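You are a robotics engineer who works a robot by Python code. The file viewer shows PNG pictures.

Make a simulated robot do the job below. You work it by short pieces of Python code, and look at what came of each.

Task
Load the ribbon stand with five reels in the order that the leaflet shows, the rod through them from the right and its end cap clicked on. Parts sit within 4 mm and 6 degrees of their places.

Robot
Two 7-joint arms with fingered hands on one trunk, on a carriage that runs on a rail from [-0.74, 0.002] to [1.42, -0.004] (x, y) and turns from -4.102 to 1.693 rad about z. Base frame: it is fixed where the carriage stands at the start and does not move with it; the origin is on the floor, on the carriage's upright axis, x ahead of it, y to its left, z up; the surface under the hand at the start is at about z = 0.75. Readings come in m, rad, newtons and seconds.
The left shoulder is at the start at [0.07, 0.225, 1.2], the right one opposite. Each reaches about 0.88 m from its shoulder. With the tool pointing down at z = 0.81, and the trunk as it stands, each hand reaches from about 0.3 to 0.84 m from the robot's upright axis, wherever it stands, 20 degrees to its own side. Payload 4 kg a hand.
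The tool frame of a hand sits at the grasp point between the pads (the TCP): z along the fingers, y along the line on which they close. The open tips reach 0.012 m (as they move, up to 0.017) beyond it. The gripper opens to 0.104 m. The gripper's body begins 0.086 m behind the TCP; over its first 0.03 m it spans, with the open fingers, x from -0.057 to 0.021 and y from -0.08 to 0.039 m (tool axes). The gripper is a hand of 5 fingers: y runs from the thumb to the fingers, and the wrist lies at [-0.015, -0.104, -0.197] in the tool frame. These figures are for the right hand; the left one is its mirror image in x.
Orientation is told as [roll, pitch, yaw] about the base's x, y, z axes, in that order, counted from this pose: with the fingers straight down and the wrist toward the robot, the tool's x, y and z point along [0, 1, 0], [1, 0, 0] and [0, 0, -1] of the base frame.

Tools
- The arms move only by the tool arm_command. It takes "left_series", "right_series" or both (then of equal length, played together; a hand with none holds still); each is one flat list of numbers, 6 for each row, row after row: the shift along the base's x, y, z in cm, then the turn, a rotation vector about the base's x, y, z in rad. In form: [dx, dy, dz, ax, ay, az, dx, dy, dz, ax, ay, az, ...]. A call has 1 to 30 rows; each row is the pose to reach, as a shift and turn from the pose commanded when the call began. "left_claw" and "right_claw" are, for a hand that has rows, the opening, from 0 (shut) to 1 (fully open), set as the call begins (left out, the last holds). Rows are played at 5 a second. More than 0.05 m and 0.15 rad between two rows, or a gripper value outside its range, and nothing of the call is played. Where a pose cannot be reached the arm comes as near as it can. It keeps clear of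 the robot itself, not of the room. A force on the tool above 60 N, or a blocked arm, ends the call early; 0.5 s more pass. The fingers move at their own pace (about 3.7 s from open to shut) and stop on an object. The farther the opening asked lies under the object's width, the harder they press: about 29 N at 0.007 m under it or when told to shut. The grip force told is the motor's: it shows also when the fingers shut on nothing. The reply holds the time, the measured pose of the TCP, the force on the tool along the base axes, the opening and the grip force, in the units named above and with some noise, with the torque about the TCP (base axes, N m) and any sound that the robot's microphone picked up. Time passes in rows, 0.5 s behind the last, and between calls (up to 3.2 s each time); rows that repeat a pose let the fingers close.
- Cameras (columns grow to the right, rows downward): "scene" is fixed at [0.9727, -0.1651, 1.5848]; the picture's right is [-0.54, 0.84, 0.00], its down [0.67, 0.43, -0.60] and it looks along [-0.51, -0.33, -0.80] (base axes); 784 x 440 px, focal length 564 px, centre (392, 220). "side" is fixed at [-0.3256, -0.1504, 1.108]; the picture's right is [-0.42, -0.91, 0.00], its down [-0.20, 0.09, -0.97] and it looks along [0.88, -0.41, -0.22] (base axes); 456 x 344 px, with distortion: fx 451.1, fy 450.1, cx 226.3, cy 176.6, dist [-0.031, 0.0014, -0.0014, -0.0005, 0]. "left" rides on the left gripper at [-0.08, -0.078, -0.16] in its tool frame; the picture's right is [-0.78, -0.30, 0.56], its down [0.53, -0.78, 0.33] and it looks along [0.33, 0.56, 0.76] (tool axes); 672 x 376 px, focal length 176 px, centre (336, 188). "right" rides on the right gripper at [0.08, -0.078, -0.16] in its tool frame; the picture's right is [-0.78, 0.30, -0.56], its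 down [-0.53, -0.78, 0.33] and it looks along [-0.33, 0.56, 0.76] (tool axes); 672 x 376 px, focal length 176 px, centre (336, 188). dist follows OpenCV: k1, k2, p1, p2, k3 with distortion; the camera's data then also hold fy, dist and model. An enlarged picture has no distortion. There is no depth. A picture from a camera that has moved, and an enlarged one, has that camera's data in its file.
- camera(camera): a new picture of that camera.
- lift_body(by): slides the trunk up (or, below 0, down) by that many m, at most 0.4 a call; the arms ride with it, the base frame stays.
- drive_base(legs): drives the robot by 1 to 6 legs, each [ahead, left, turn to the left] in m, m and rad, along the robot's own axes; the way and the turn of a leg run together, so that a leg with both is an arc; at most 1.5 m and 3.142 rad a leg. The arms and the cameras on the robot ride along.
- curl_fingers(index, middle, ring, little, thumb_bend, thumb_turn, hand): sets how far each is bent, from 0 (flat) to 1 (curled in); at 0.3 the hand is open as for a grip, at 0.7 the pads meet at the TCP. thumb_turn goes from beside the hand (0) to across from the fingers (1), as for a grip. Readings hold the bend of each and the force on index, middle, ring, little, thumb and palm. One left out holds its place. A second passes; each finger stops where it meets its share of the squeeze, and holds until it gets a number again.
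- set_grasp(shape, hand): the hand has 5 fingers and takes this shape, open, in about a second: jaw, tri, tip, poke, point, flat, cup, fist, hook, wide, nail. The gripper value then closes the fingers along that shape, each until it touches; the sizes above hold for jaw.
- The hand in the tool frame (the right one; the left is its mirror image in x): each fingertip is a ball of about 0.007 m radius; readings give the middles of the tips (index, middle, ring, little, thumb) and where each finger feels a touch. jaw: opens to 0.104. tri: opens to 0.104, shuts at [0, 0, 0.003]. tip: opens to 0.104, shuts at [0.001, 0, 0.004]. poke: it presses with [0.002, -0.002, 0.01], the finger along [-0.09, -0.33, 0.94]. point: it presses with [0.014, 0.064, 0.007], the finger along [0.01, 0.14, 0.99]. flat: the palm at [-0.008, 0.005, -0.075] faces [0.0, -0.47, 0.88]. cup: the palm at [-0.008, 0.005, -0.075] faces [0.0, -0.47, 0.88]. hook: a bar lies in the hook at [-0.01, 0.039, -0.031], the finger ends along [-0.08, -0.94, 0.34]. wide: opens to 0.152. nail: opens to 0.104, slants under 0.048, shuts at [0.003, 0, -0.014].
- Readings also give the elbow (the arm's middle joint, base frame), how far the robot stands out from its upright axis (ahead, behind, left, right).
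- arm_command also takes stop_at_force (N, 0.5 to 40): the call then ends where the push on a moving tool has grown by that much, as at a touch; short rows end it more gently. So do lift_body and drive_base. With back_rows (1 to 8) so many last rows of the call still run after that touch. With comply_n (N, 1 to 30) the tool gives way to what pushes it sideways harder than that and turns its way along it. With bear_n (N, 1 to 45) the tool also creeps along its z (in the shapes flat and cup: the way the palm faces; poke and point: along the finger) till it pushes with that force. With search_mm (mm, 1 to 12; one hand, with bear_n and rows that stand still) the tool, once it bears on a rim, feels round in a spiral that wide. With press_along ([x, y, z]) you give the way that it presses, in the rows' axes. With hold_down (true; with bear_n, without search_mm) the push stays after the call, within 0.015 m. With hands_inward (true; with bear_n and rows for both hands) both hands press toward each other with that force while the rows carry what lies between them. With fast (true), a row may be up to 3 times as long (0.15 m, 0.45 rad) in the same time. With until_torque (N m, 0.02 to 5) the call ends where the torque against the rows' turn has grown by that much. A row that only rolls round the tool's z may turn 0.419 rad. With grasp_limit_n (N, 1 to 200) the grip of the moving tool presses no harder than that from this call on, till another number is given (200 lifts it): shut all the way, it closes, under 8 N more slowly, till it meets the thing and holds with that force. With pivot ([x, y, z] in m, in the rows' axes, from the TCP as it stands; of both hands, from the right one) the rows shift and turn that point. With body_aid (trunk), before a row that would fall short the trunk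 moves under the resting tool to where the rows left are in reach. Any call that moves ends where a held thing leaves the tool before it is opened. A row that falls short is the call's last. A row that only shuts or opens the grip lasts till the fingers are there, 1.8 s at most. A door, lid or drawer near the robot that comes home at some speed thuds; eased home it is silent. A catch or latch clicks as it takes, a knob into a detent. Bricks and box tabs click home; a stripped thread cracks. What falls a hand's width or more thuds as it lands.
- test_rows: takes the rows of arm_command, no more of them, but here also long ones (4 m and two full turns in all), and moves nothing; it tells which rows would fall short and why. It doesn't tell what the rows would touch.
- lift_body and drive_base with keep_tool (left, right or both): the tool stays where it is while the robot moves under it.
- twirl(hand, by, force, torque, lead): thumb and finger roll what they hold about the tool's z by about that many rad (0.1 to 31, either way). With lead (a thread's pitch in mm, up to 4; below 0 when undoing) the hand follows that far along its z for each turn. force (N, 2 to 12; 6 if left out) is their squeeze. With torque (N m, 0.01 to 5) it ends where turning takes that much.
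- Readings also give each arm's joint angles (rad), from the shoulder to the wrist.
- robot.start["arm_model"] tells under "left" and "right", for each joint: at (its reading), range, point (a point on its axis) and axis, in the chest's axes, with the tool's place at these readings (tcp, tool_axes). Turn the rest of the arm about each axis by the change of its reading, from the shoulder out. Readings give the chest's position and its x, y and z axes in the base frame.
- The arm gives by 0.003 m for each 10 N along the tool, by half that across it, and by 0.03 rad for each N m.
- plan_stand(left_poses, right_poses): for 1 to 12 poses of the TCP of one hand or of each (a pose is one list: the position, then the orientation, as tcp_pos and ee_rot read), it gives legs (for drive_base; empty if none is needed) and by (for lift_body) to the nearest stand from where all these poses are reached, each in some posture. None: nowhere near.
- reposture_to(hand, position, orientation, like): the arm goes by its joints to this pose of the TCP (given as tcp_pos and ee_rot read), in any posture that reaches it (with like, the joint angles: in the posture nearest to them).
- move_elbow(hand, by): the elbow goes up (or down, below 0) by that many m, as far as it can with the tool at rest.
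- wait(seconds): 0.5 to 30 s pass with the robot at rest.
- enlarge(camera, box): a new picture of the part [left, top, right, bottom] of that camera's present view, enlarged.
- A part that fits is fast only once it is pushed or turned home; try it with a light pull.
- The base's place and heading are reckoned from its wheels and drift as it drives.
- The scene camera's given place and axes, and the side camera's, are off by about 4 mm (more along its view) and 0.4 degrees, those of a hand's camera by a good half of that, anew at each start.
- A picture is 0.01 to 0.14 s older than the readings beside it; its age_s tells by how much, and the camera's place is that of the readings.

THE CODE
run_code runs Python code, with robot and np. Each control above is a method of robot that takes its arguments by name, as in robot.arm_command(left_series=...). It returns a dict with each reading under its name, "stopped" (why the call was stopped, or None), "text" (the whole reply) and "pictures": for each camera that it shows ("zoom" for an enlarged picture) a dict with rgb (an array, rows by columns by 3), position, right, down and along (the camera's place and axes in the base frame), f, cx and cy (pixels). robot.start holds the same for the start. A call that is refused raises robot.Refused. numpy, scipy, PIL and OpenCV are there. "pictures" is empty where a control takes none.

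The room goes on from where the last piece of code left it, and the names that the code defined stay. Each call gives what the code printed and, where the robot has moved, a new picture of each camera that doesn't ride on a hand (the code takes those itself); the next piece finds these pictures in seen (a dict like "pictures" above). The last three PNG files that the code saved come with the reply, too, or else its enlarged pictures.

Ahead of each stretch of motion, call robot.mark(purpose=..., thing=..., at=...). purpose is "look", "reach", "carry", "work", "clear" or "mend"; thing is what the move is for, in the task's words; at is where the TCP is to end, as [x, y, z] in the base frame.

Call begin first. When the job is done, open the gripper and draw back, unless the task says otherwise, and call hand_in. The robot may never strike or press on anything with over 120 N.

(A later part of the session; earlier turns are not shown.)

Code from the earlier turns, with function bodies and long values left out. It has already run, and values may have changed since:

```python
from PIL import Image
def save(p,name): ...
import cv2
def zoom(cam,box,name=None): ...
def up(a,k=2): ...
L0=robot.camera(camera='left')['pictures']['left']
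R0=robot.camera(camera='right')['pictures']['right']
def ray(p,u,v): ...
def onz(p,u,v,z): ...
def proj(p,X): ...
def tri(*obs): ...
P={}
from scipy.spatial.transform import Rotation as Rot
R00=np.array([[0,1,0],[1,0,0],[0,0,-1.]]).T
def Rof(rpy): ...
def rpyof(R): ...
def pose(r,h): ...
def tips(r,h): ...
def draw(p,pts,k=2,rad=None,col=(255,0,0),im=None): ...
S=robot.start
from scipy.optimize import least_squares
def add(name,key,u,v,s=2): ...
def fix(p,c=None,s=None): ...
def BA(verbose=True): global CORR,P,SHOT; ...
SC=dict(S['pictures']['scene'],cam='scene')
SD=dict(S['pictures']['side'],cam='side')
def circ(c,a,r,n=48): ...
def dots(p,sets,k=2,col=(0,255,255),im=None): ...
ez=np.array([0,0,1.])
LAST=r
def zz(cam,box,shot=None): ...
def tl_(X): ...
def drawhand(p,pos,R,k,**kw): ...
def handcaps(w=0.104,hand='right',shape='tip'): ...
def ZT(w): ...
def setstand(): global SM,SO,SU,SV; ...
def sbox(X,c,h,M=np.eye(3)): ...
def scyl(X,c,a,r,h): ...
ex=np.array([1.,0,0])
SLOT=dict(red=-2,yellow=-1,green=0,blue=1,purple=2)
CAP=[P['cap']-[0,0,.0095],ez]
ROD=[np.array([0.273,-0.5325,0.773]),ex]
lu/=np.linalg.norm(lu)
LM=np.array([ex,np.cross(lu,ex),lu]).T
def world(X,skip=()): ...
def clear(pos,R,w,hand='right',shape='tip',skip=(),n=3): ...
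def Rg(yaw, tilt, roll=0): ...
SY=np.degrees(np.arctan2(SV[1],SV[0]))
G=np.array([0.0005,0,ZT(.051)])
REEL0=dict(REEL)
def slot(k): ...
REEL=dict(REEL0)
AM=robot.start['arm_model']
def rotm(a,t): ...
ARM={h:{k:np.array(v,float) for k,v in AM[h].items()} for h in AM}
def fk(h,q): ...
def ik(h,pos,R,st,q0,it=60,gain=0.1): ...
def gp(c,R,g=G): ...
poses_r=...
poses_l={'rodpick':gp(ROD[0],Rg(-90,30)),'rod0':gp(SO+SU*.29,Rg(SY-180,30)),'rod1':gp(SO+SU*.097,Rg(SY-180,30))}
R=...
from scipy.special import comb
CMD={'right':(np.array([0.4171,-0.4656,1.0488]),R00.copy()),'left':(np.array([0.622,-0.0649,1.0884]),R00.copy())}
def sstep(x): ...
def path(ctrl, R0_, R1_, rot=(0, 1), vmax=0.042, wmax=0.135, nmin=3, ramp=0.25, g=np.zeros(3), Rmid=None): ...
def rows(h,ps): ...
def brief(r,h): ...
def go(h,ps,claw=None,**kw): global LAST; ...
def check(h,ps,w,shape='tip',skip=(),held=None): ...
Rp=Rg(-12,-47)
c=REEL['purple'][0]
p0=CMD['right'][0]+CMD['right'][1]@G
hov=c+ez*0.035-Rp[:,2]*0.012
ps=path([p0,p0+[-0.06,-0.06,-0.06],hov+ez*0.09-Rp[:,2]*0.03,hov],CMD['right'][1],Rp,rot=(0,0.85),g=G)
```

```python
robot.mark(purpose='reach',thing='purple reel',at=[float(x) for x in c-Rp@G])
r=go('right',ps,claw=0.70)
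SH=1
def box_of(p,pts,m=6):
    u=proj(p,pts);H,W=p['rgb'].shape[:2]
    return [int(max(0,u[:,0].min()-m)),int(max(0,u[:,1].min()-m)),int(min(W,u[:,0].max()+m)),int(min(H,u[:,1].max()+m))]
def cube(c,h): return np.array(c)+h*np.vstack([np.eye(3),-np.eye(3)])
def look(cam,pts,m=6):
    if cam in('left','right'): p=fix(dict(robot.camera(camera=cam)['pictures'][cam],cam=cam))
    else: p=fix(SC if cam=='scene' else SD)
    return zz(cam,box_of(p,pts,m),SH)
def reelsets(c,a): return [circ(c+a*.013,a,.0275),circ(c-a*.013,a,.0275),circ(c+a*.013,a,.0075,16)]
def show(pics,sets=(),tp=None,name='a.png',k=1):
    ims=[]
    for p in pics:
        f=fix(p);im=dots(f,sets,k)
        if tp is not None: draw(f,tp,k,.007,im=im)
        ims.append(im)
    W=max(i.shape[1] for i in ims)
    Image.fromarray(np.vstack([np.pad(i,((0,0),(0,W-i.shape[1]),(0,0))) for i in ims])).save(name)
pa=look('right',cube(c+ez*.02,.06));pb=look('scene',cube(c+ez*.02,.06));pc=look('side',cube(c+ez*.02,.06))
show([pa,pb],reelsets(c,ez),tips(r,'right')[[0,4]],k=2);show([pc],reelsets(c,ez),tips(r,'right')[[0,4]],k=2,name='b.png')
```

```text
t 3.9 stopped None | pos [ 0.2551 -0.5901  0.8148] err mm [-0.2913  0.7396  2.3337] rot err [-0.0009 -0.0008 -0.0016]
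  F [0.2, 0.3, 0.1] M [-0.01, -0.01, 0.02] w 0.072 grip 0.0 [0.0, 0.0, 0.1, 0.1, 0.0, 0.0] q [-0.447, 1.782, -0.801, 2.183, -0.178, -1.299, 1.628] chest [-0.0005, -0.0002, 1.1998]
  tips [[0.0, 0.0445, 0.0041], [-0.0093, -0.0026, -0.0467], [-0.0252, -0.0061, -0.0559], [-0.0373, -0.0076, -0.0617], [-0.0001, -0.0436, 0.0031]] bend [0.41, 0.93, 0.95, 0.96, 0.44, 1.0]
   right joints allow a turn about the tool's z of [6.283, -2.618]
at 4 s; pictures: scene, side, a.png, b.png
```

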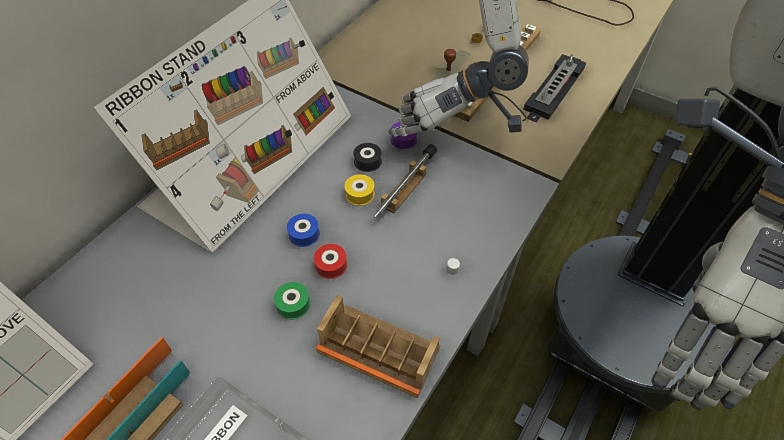

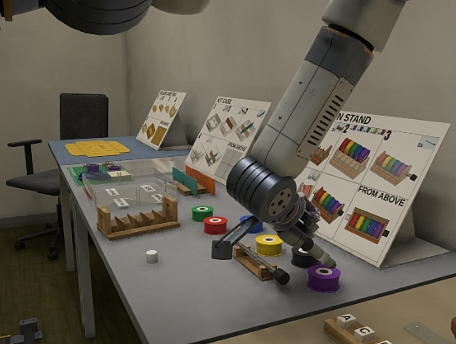

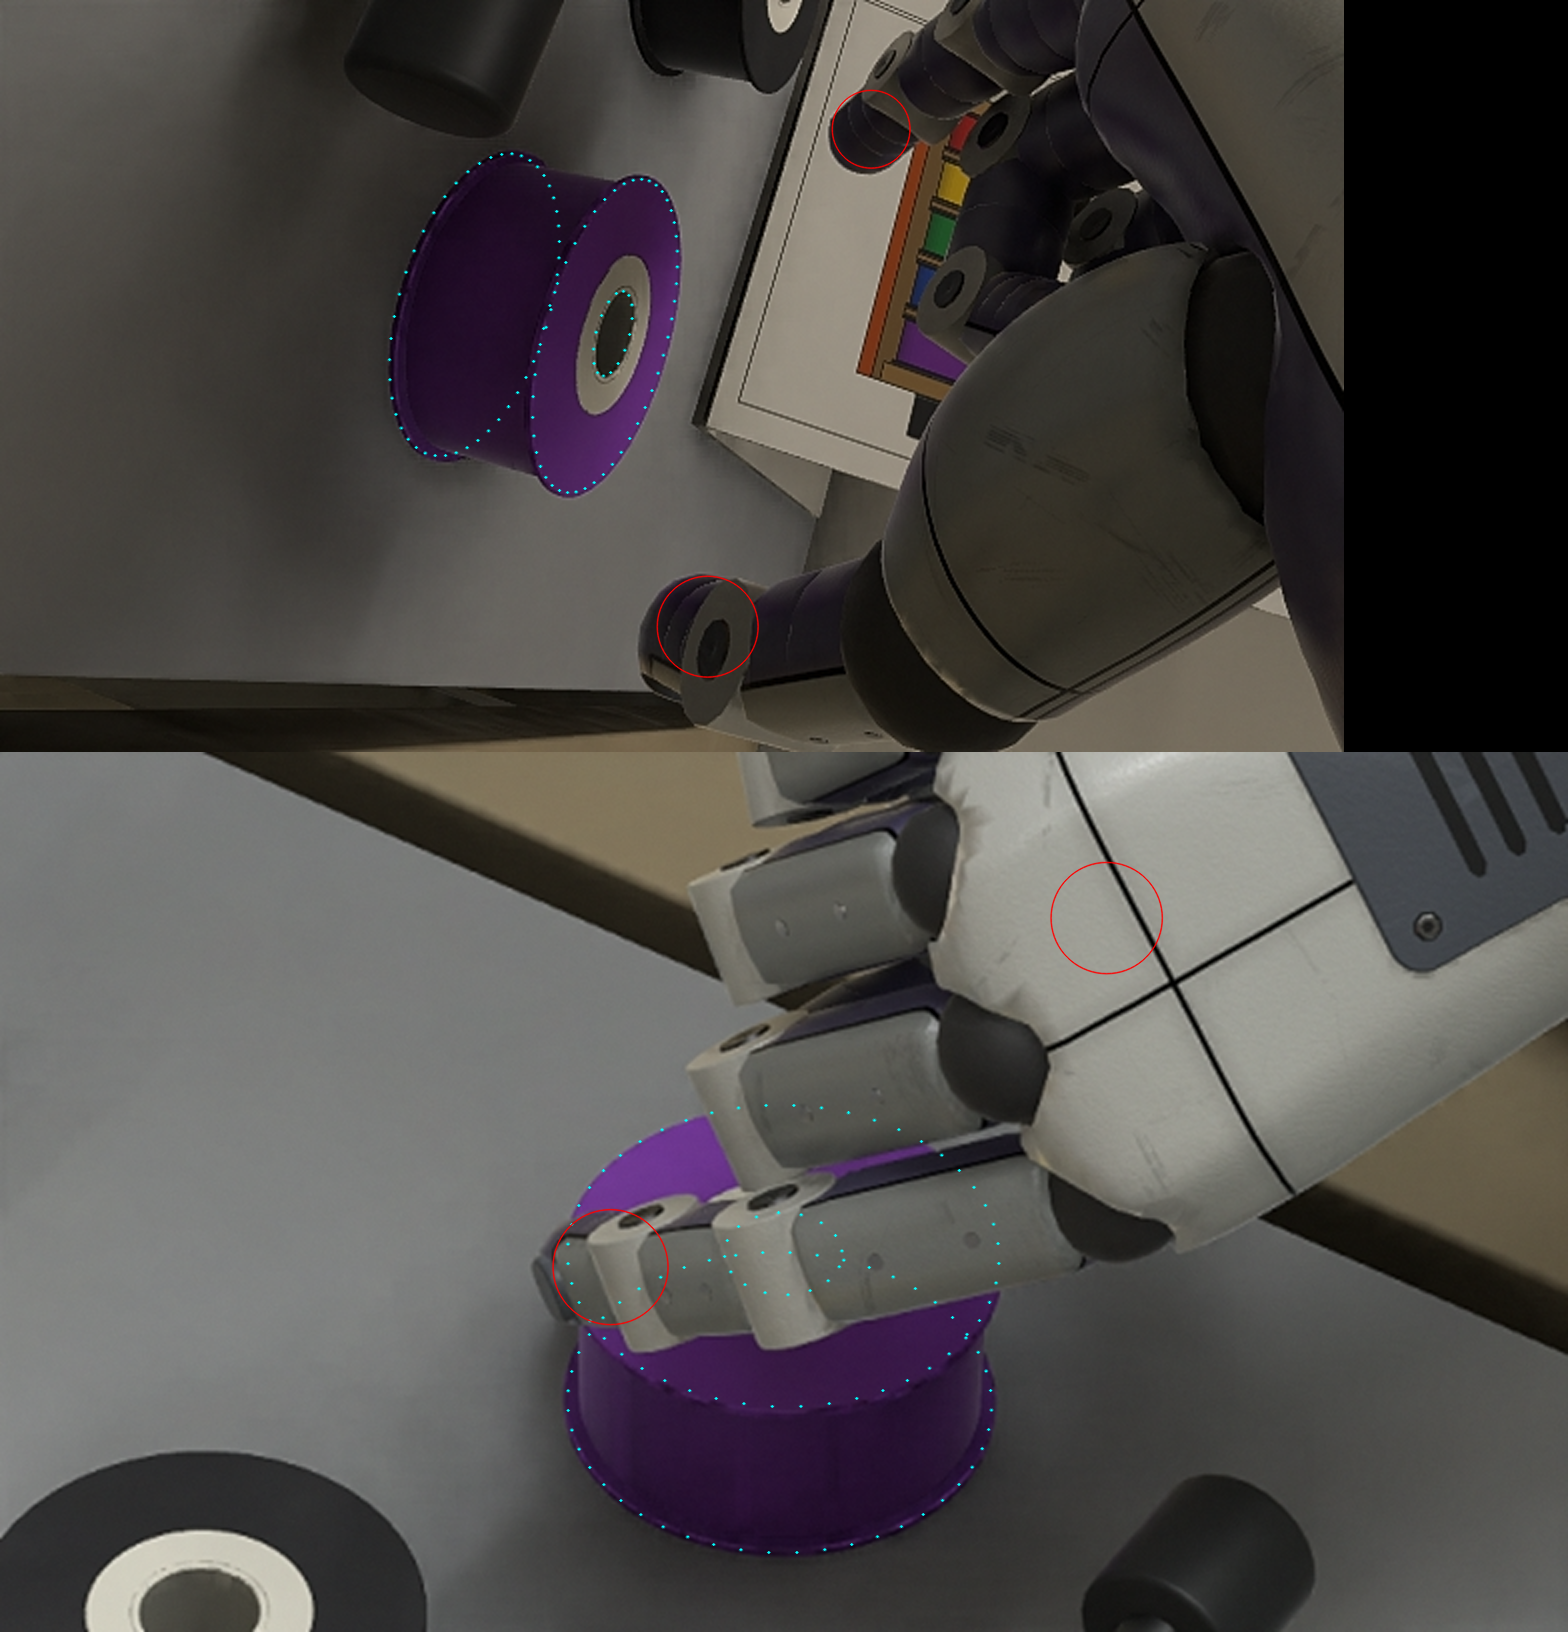

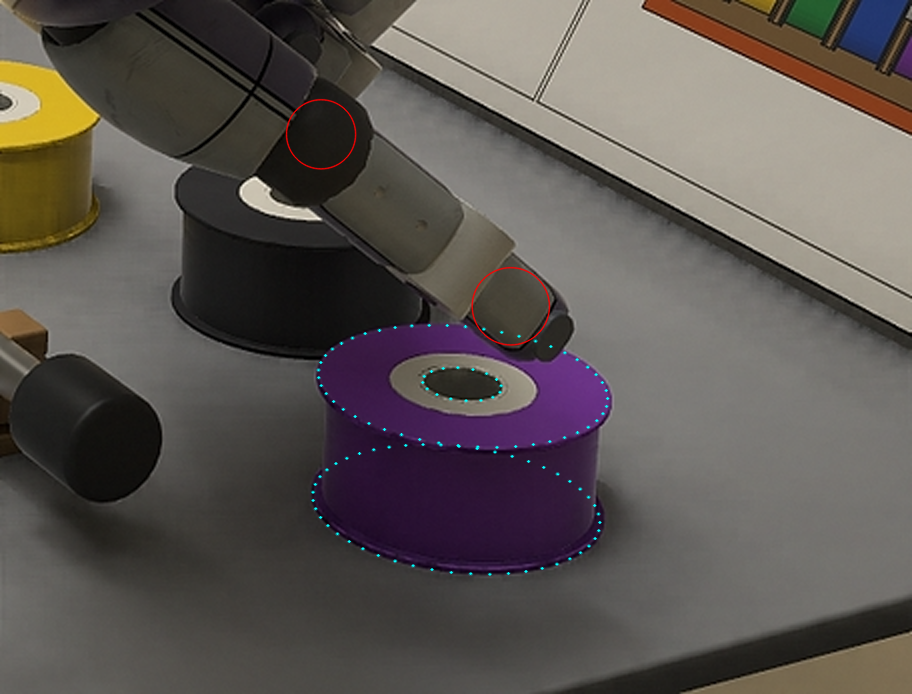

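```python
MOUNT={}
for h,p in(('right',R0),('left',L0)):
    x,R=pose(S,h);M=np.array([p['right'],p['down'],p['along']]).T
    MOUNT[h]=(R.T@(p['position']-x),R.T@M);print(MOUNT[h])
def tcp_of(p):
    t,Mt=MOUNT[p['cam']];M=np.array([p['right'],p['down'],p['along']]).T
    R=Rot.from_matrix(M@Mt.T).as_matrix();return p['position']-R@t,R
x,R=tcp_of(pa);print((x-CMD['right'][0])*1000,Rot.from_matrix(R@Rp.T).as_rotvec())
pa=look('right',cube(c+ez*.02,.06));pc=look('side',cube(c+ez*.02,.06))
x,R=tcp_of(pa);print((x-CMD['right'][0])*1000,Rot.from_matrix(R@Rp.T).as_rotvec())
t=robot.test_rows(right_series=[0]*6);print(t)
show([pa,pc],reelsets(c,ez),x+np.array(r['right_fingertips'])[[0,4]]@R.T,k=2)
```

```text
(array([ 0.0815, -0.0784, -0.1586]), array([[-0.7756, -0.5343, -0.336 ],
       [ 0.2942, -0.7771,  0.5563],
       [-0.5585,  0.3326,  0.7599]]))
(array([-0.0815, -0.0772, -0.1573]), array([[-0.7759,  0.5359,  0.3331],
       [-0.2976, -0.7762,  0.5557],
       [ 0.5563,  0.332 ,  0.7617]]))
[-0.8192  0.3704  1.0089] [ 0.0017  0.0011 -0.0019]
[-0.8192  0.3704  1.0089] [ 0.0017  0.0011 -0.0019]
{'stopped': None, 'text': 'every row is in reach\nright fingertips at the last pose, as now bent (base frame): [[0.298, -0.602, 0.81], [0.258, -0.562, 0.851], [0.254, -0.566, 0.869], [0.252, -0.569, 0.882], [0.212, -0.583, 0.811]]', 'every row is in reach': '', 'right fingertips at the last pose, as now bent (base frame)': [[0.298, -0.602, 0.81], [0.258, -0.562, 0.851], [0.254, -0.566, 0.869], [0.252, -0.569, 0.882], [0.212, -0.583, 0.811]], 'pictures': {}}
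at 4 s; pictures: scene, side, a.png
```

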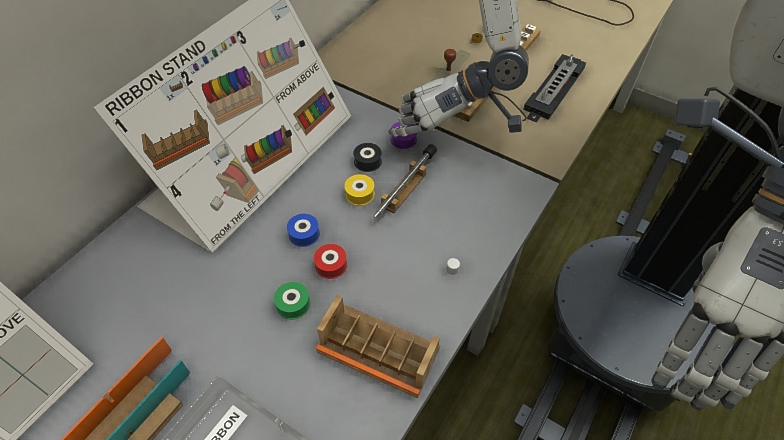

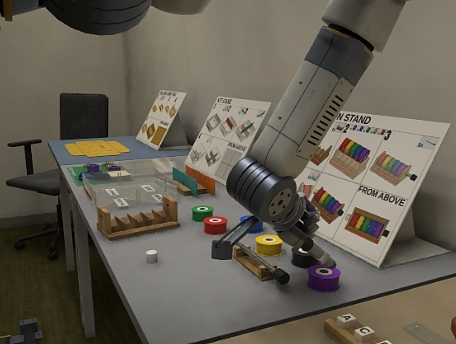

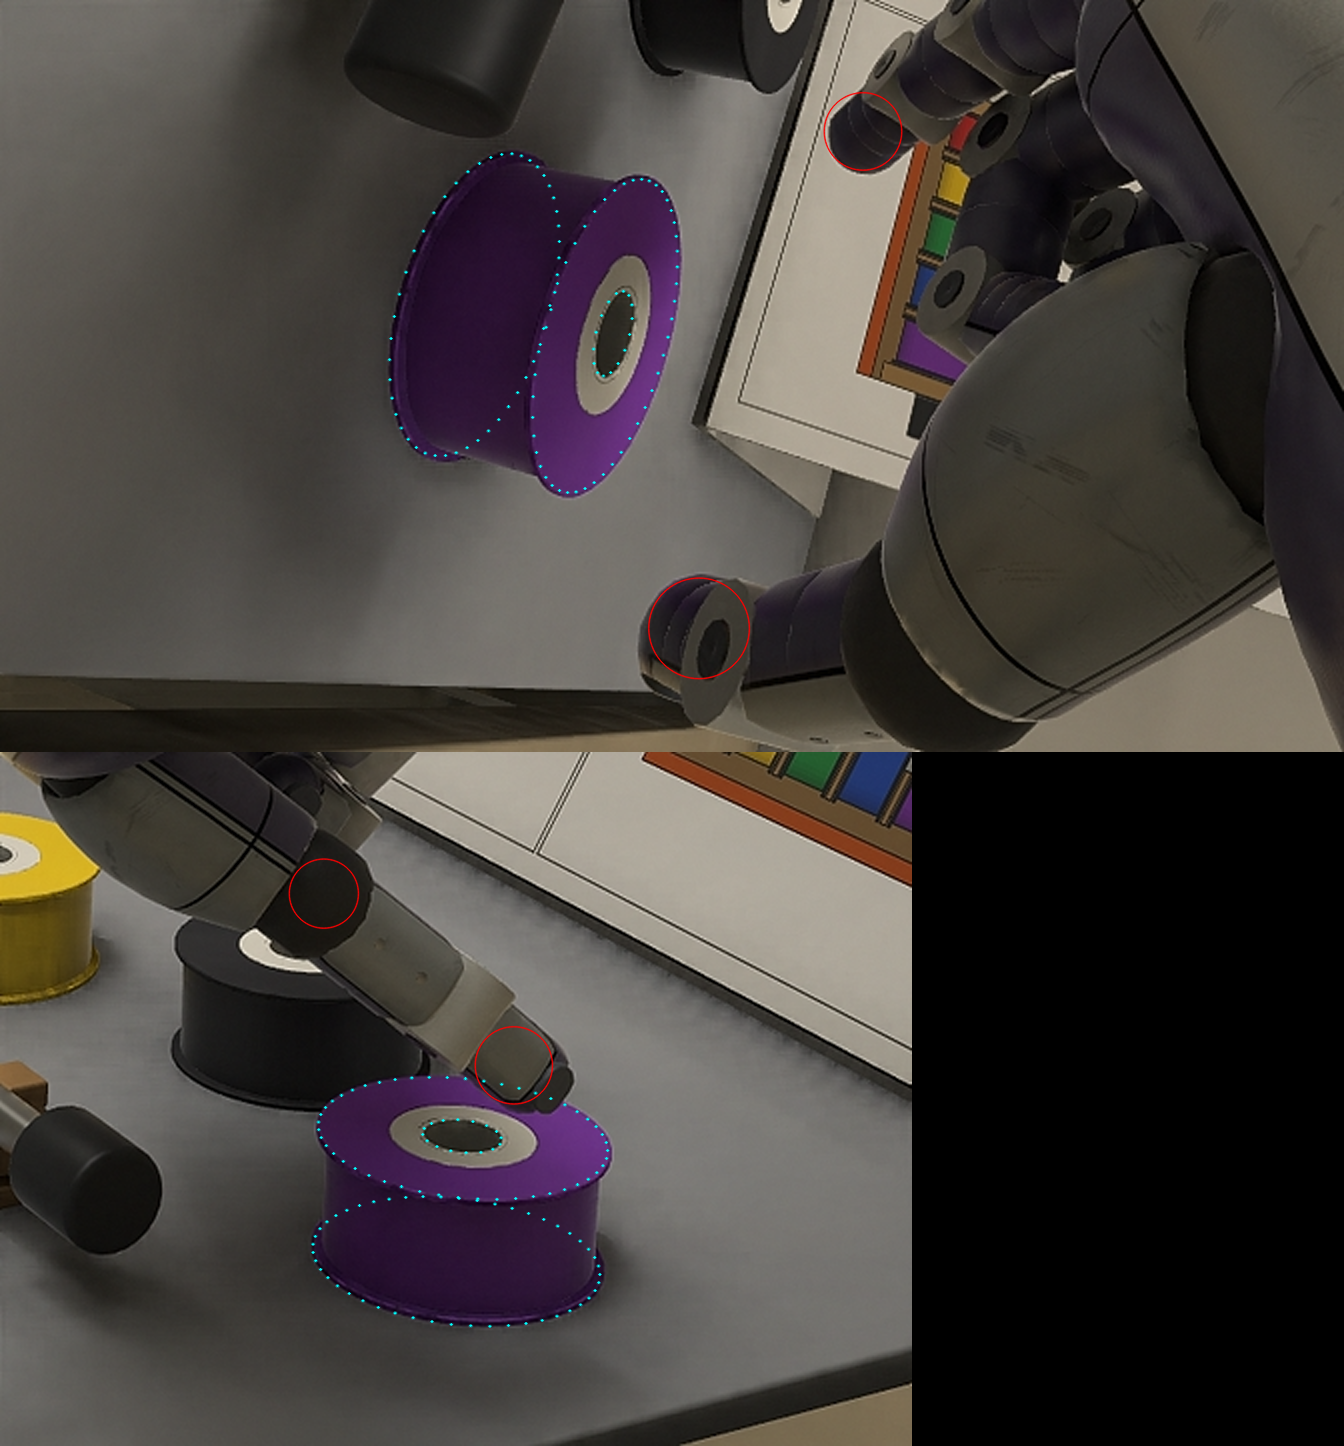

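```python
def ZT(w): return 0.004
G=np.array([0.0,0.0003,0.005])
def gpos(h,g): return CMD[h][0]+CMD[h][1]@g
p0=gpos('right',G)
ps=path([p0,c+ez*0.015,c],Rp,Rp,vmax=0.012,g=G)
print([clear(p,R,0.072,n=1) for p,R in ps])
r=go('right',ps)
r=go('right',[CMD['right']]*2,claw=0.0,grasp_limit_n=18)
SH+=1
pa=look('right',cube(c,.04));pb=look('scene',cube(c+ez*.02,.06));pc=look('side',cube(c+ez*.01,.05))
show([pa],reelsets(c,ez),tips(r,'right')[[0,4]],k=2);show([pc],reelsets(c,ez),tips(r,'right')[[0,4]],k=2,name='b.png')
```

```text
[[(27.4, 'purple', 'i3')], [(19.0, 'purple', 'i3')], [(11.7, 'purple', 'i3')], [(8.2, 'purple', 'i3')], [(6.9, 'purple', 'i2')], [(6.9, 'purple', 'i2')]]
t 5.4 stopped None | pos [ 0.2526 -0.6007  0.7668] err mm [-0.2107  0.8375  0.2756] rot err [-0.0005  0.0011 -0.0016]
  F [-0.6, -0.6, 0.0] M [-0.04, -0.01, -0.03] w 0.072 grip 0.0 [0.0, 0.0, 0.0, 0.1, 0.1, 0.0] q [-0.454, 1.618, -0.78, 2.04, -0.25, -1.258, 1.562] chest [-0.0005, -0.0002, 1.1998]
  tips [[0.0, 0.0445, 0.0041], [-0.0093, -0.0026, -0.0467], [-0.0252, -0.0061, -0.0559], [-0.0373, -0.0076, -0.0617], [-0.0001, -0.0436, 0.0031]] bend [0.41, 0.93, 0.95, 0.96, 0.44, 1.0]
   right joints allow a turn about the tool's z of [6.283, -1.745]
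t 7.4 stopped None | pos [ 0.2528 -0.6007  0.7673] err mm [-0.0107  0.8375  0.7756] rot err [-0.0009 -0.0008 -0.0016]
  F [-0.5, -0.4, 0.7] M [0.01, -0.01, 0.02] w 0.0477 grip 18.4 [17.3, 0.1, 0.1, 0.0, 17.4, 0.1] q [-0.454, 1.62, -0.78, 2.042, -0.25, -1.258, 1.564] chest [-0.0005, -0.0001, 1.1998]
  tips [[0.0005, 0.0326, 0.0034], [-0.0087, -0.0029, -0.0535], [-0.0245, -0.0079, -0.0623], [-0.0364, -0.0078, -0.0676], [0.0005, -0.0312, 0.0031]] bend [0.5, 0.98, 0.99, 1.0, 0.55, 1.0]
   left_mean force [0.09, -0.18, 0.28]
   right_mean force [-0.02, -0.02, -0.07]
   right_touch [[0.0, 0.0288, 0.0041], None, None, None, [0.0005, -0.0263, 0.0033]]
   right joints allow a turn about the tool's z of [6.283, -1.745]
at 7 s; pictures: scene, side, a.png, b.png
```

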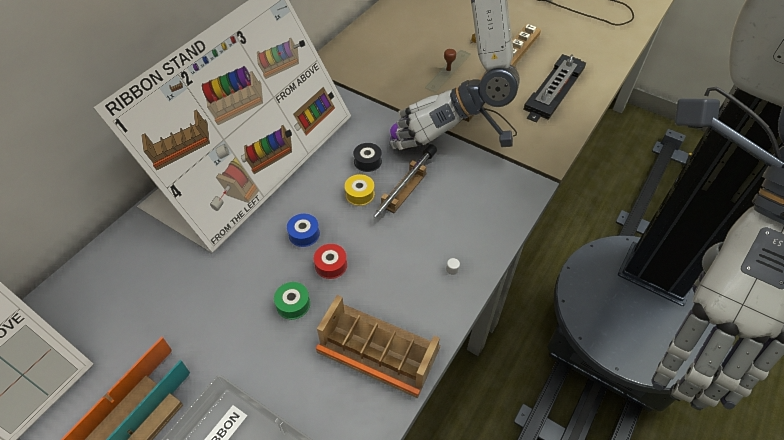

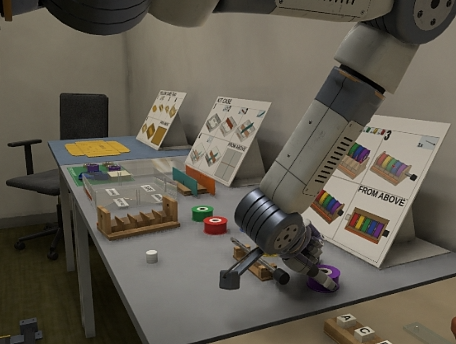

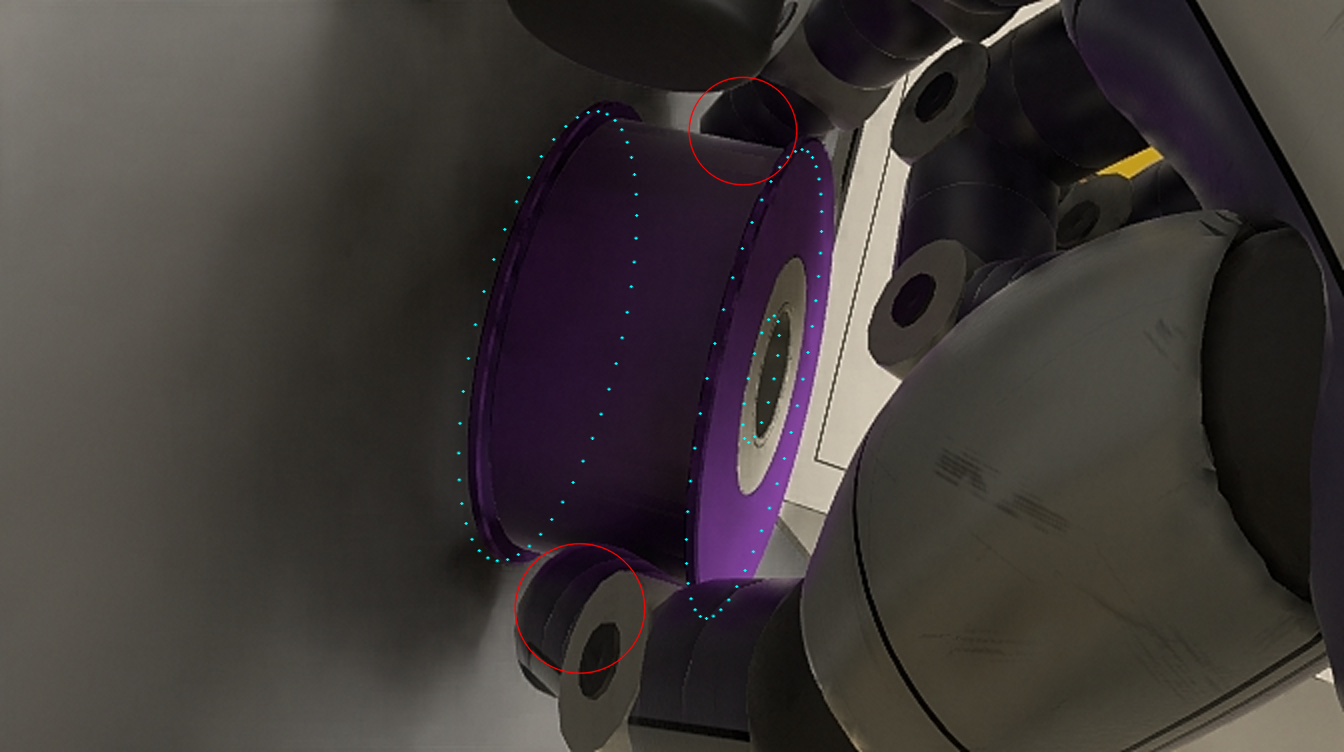

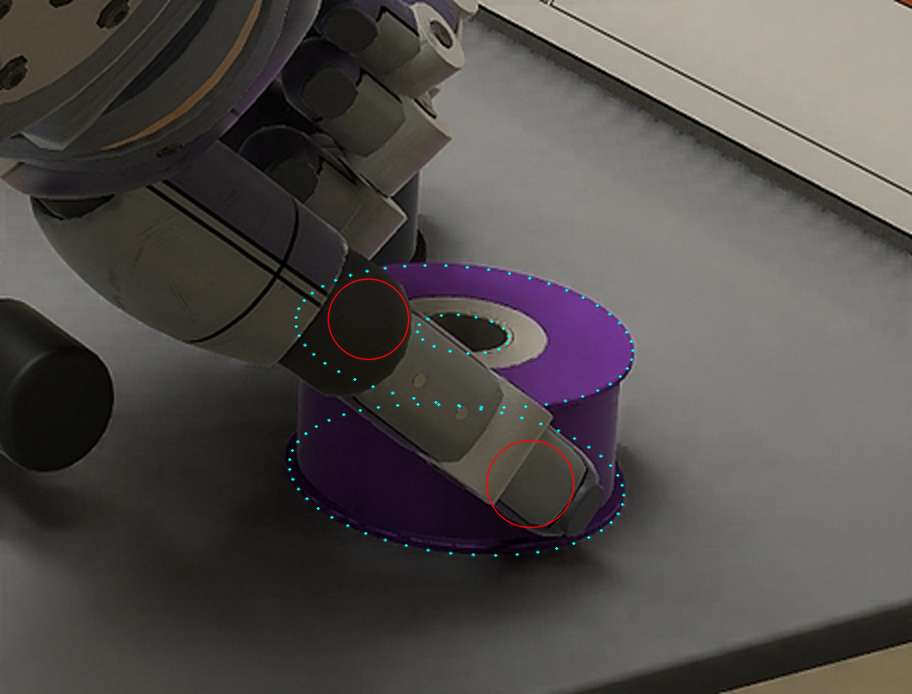

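```python
HELD={'c':np.array([0.0,0.0012,0.0058]),'a':Rp.T@ez}
Rq=Rg(SY,43);print(Rq@HELD['a'],SU)
del REEL['purple']
p0=gpos('right',HELD['c']);hov=slot('purple')+ez*0.052
ps=path([p0,p0+ez*0.13,(p0+hov)/2+ez*0.12,hov+ez*0.08,hov],Rp,Rq,rot=(0.08,0.92),g=HELD['c'])
check('right',ps,0.05,held=np.vstack(reelsets(HELD['c'],HELD['a'])))
t=robot.test_rows(right_series=rows('right',ps+[(ps[-1][0]-ez*.05,Rq)]))['text'];print(t)
if t.startswith('every row'):
    robot.mark(purpose='carry',thing='purple reel',at=[float(x) for x in slot('purple')-Rq@HELD['c']])
    r=go('right',ps)
    SH+=1
    pa=look('right',cube(hov-ez*.025,.06));pb=look('scene',cube(hov-ez*.025,.06));pc=look('side',cube(hov-ez*.025,.06));pd=look('left',cube(hov-ez*.025,.06))
    show([pa,pb],reelsets(hov,SU),k=2);show([pc,pd],reelsets(hov,SU),k=2,name='b.png')
```

```text
[ 0.133  -0.9911  0.    ] [-0.133   0.9911  0.    ]
22 rows; clearance [(15.9, 'table', 'i2', 0), (23.9, 'table', 'i2', 1), (30.6, 'black', 'i3', 2)]
  held [(1, 'table'), (9, 'table'), (27, 'table'), (35, 'rod'), (49, 'rod'), (67, 'rod'), (81, 'holder'), (84, 'rod'), (88, 'rod'), (95, 'rod'), (104, 'holder'), (117, 'rod'), (125, 'table'), (123, 'cap'), (118, 'Rwall'), (92, 'Rwall'), (68, 'Rwall'), (49, 'Rwall'), (31, 'Rwall'), (16, 'Rwall'), (8, 'Rwall'), (7, 'Rwall')]
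   every row is in reach
right fingertips at the last pose, as now bent (base frame): [[0.695, -0.326, 0.848], [0.666, -0.376, 0.884], [0.664, -0.394, 0.879], [0.664, -0.405, 0.875], [0.632, -0.335, 0.848]]
every row is in reach
right fingertips at the last pose, as now bent (base frame): [[0.695, -0.326, 0.798], [0.666, -0.376, 0.834], [0.664, -0.394, 0.829], [0.664, -0.405, 0.825], [0.632, -0.335, 0.798]]
t 13.1 stopped None | pos [ 0.6631 -0.334   0.851 ] err mm [ 0.5129 -0.8856  0.715 ] rot err [-0.0049 -0.0047  0.0006]
  F [-0.2, 0.6, 0.1] M [0.0, 0.0, 0.01] w 0.0471 grip 18.5 [16.7, 0.0, 0.1, 0.0, 16.8, 0.0] q [0.742, 0.689, -0.461, 0.892, 1.686, -1.084, -0.262] chest [-0.0004, -0.0001, 1.2003]
  tips [[-0.0013, 0.033, 0.0041], [-0.0089, -0.0026, -0.0582], [-0.0253, -0.0046, -0.065], [-0.037, -0.0066, -0.071], [0.0005, -0.0312, 0.0031]] bend [0.5, 1.0, 1.0, 1.0, 0.55, 1.0]
   right_touch [[-0.0013, 0.0297, 0.0037], None, None, None, [-0.0002, -0.0266, 0.0037]]
   right joints allow a turn about the tool's z of [1.92, -0.349]
at 13 s; pictures: scene, side, a.png, b.png
```

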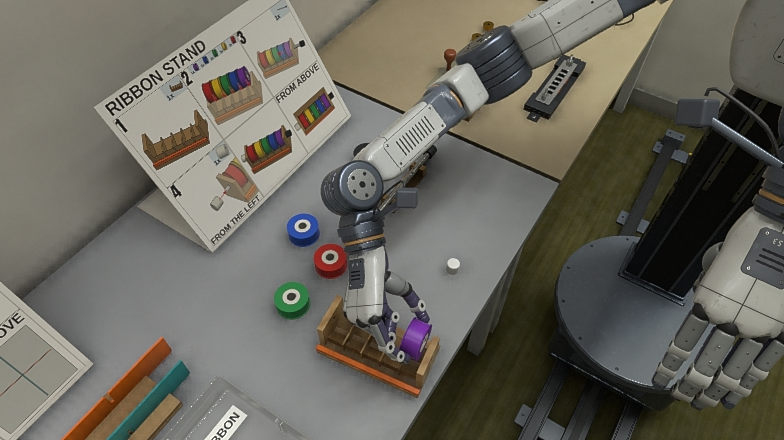

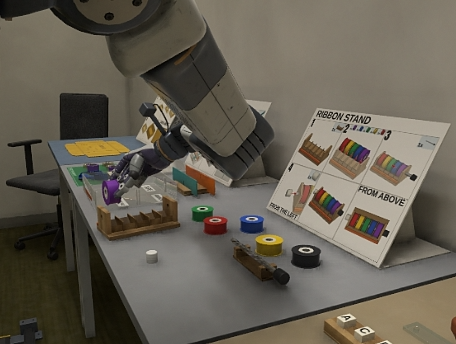

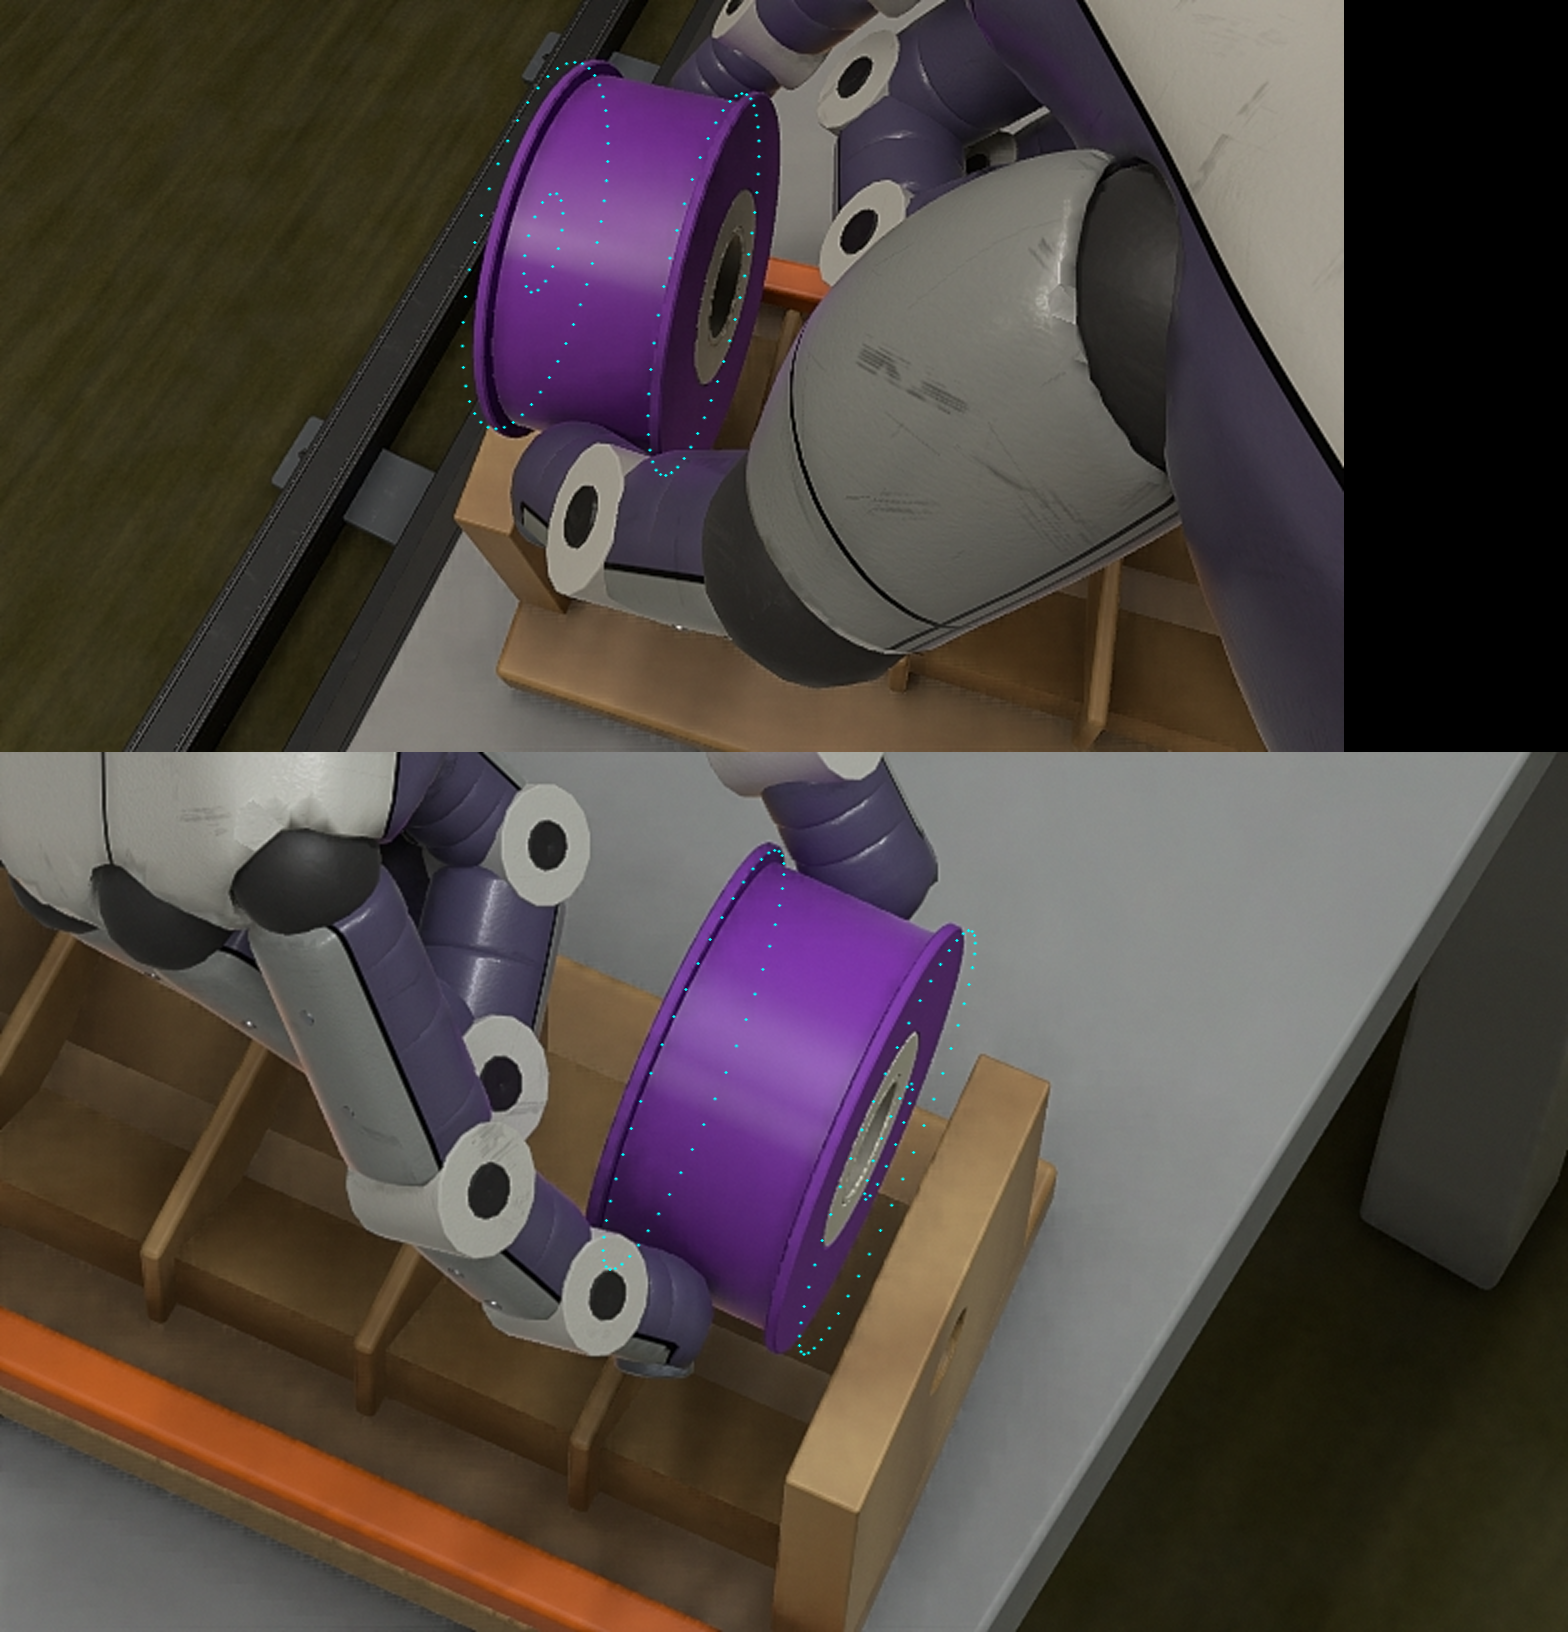

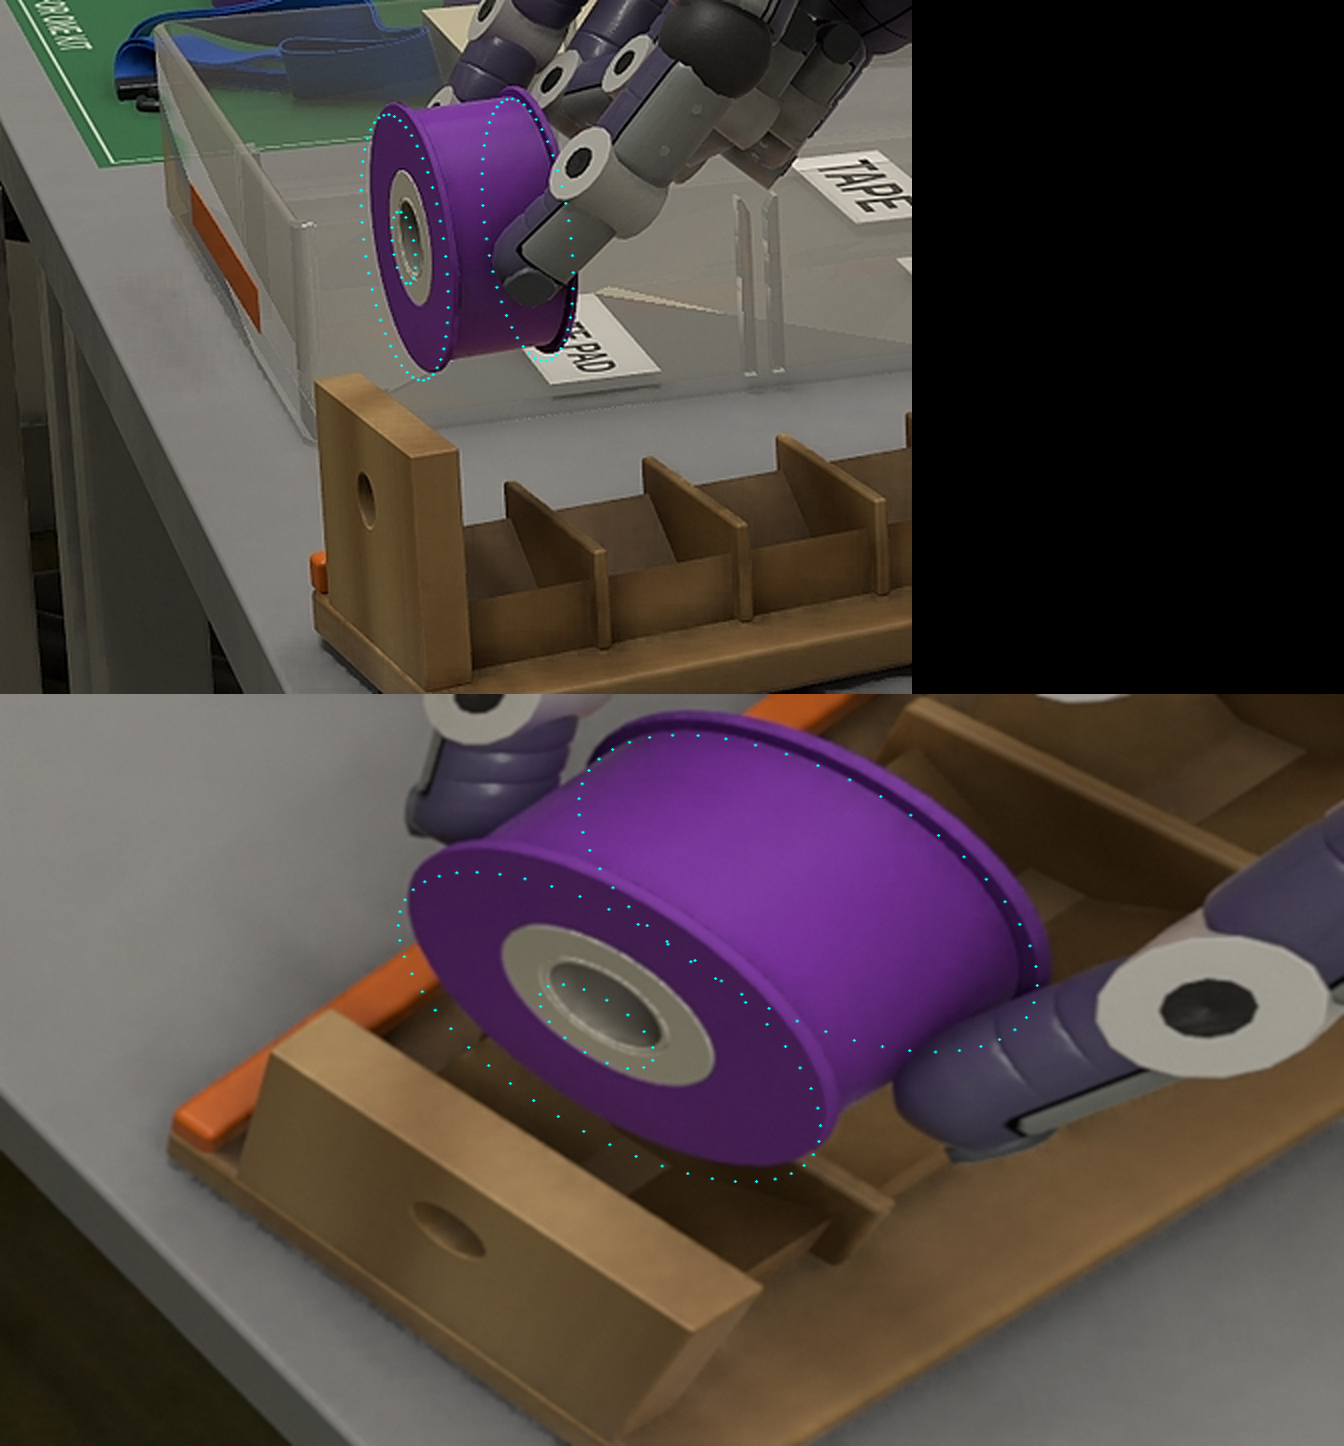

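```python
from scipy.spatial import cKDTree
HUE=dict(purple=(283,18,.5),blue=(224,14,.55),green=(138,22,.45),yellow=(50,9,.72),red=(0,11,.6))
def cmask(p,col):
    hsv=cv2.cvtColor(cv2.GaussianBlur(np.asarray(p['rgb']),(0,0),0.7).astype(np.float32)/255,cv2.COLOR_RGB2HSV)
    h,dh,s=HUE[col];m=((np.abs((hsv[...,0]-h+180)%360-180)<dh)&(hsv[...,1]>s)&(hsv[...,2]>.06)).astype(np.uint8)
    m=cv2.morphologyEx(m,cv2.MORPH_CLOSE,np.ones((5,5),np.uint8));return cv2.morphologyEx(m,cv2.MORPH_OPEN,np.ones((3,3),np.uint8))
from scipy.ndimage import map_coordinates
def edgefit(pics,model,x0,sig,its=(3,1.5,.8,.5),verbose=True):
    # model(x,campos)-> points, tangents; pics: (fixed picture, feature image)
    x=np.array(x0,float)
    for rng in its:
        data=[]
        for f,img in pics:
            X,T,ok=model(x,f['position']);u=proj(f,X);t=proj(f,X+T*1e-4)-u;t/=np.linalg.norm(t,axis=1)[:,None];n=t[:,::-1]*[1,-1]
            sc=f['f']/((X-f['position'])@f['along'])/1000
            s=np.linspace(-rng,rng,61);U=u[:,None]+n[:,None]*(s[None]*sc[:,None])[...,None]
            sm=lambda U:map_coordinates(img,[U[...,1]-.5,U[...,0]-.5],order=1,mode='nearest')
            g=np.abs(sm(U+n[:,None])-sm(U-n[:,None]));j=g.argmax(1);H,W=img.shape
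            ok=ok&(g.max(1)>0.12)&(j>0)&(j<60)&(u[:,0]>2)&(u[:,0]<W-2)&(u[:,1]>2)&(u[:,1]<H-2)
            data.append((f,ok,U[np.arange(len(j)),j],n,sc))
        def res(x): return np.concatenate([(((proj(f,model(x,f['position'])[0])-U)*n).sum(1)/sc)[ok]/0.15 for f,ok,U,n,sc in data]+[(x-x0)/sig])
        s=least_squares(res,x,loss='cauchy',f_scale=max(1,rng*1.5),x_scale=sig);x=s.x
    if verbose: print('   n',[int(d[1].sum()) for d in data],'med res mm',round(float(np.median(np.abs(s.fun))*.15),3))
    return x
def fitreel(pics,col,c0,a0):
    e1=np.cross(a0,[0.3,0.5,0.81]);e1/=np.linalg.norm(e1);e2=np.cross(a0,e1)
    def un(x): a=a0+e1*x[3]+e2*x[4];return c0+x[:3],a/np.linalg.norm(a)
    t=np.linspace(0,2*np.pi,90,endpoint=False)
    def model(x,cam):
        c,a=un(x);s=np.sign((cam-c0)@a0);b1=e1-a*(e1@a);b1/=np.linalg.norm(b1);b2=np.cross(a,b1)
        rr=np.outer(np.cos(t),b1)+np.outer(np.sin(t),b2);T=np.cross(a,rr);Rr=.0275+x[5];hh=.013+x[6]
        front=((cam-c)@rr.T)>Rr
        X=np.vstack([c+s*a*hh+rr*Rr,c-s*a*hh+rr*Rr,c+s*a*hh+rr*(.0137+x[7])])
        return X,np.vstack([T,T,T]),np.r_[~front,front,np.ones(90,bool)]
    fp=[(fix(p),cv2.GaussianBlur(cmask(p,col).astype(np.float32),(0,0),1.2)) for p in pics]
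    x=edgefit(fp,model,np.zeros(8),np.array([.005]*3+[.1,.1,.0002,.0002,.0002]),its=(4,2,1,.6))
    c,a=un(x);print('   c',(c-SO)@SM*1000,'axis deg',np.degrees(a@SM),x[5:]*1000);return c,a
for pp in([pa],[pb],[pc],[pd],[pb,pc],[pa,pb,pc,pd]): cf,af=fitreel(pp,'purple',hov,SU)
def standsets():
    o=[]
    def seg(a,b,n=14): return SO+np.linspace(a,b,n)@SM.T
    for u in(-.086,-.0764,.0764,.086): o+=[seg([-.032,u,.0176],[.032,u,.0176]),seg([-.032,u,.0176],[-.032,u,-.031]),seg([.032,u,.0176],[.032,u,-.031]),circ(SO+SU*u,SU,.006,12)]
    for u in(-.0465,-.0155,.0155,.0465): o+=[seg([-.0275,u,-.0107],[.0275,u,-.0107])]
    return o
show([pa,pb],reelsets(cf,af)+standsets(),k=2);show([pc,pd],reelsets(cf,af)+standsets(),k=2,name='b.png')
print((tcp_of(pa)[0]-CMD['right'][0])*1000)
```

```text
n [151] med res mm 0.088
   c [-0.3941 59.4039 52.9883] axis deg [ 1.0631 57.2822 -0.6511] [-0.0087 -0.0012  0.7466]
   n [171] med res mm 0.083
   c [-0.2703 59.7011 50.7363] axis deg [ 1.0833 57.2792 -0.8531] [-0.0506 -0.086   1.5854]
   n [151] med res mm 0.129
   c [ 2.644  59.6387 53.3318] axis deg [ 1.4783 57.2725 -0.6926] [-0.2702 -0.1567  1.4061]
   n [176] med res mm 0.098
   c [ 0.7829 60.2316 54.2592] axis deg [ 1.4762 57.2754 -0.3923] [ 0.0351 -0.1021  0.8076]
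   n [164, 151] med res mm 0.106
   c [ 0.9378 60.1825 53.8088] axis deg [ 1.2617 57.2774 -0.7156] [-0.3907 -0.1515  1.3341]
   n [91, 138, 142, 176] med res mm 0.16
   c [ 0.9636 59.786  53.5662] axis deg [ 1.2458 57.2787 -0.6352] [-0.2688  0.1464  0.9871]
[-0.3601 -2.3082  0.3352]
at 13 s; pictures: a.png, b.png
```

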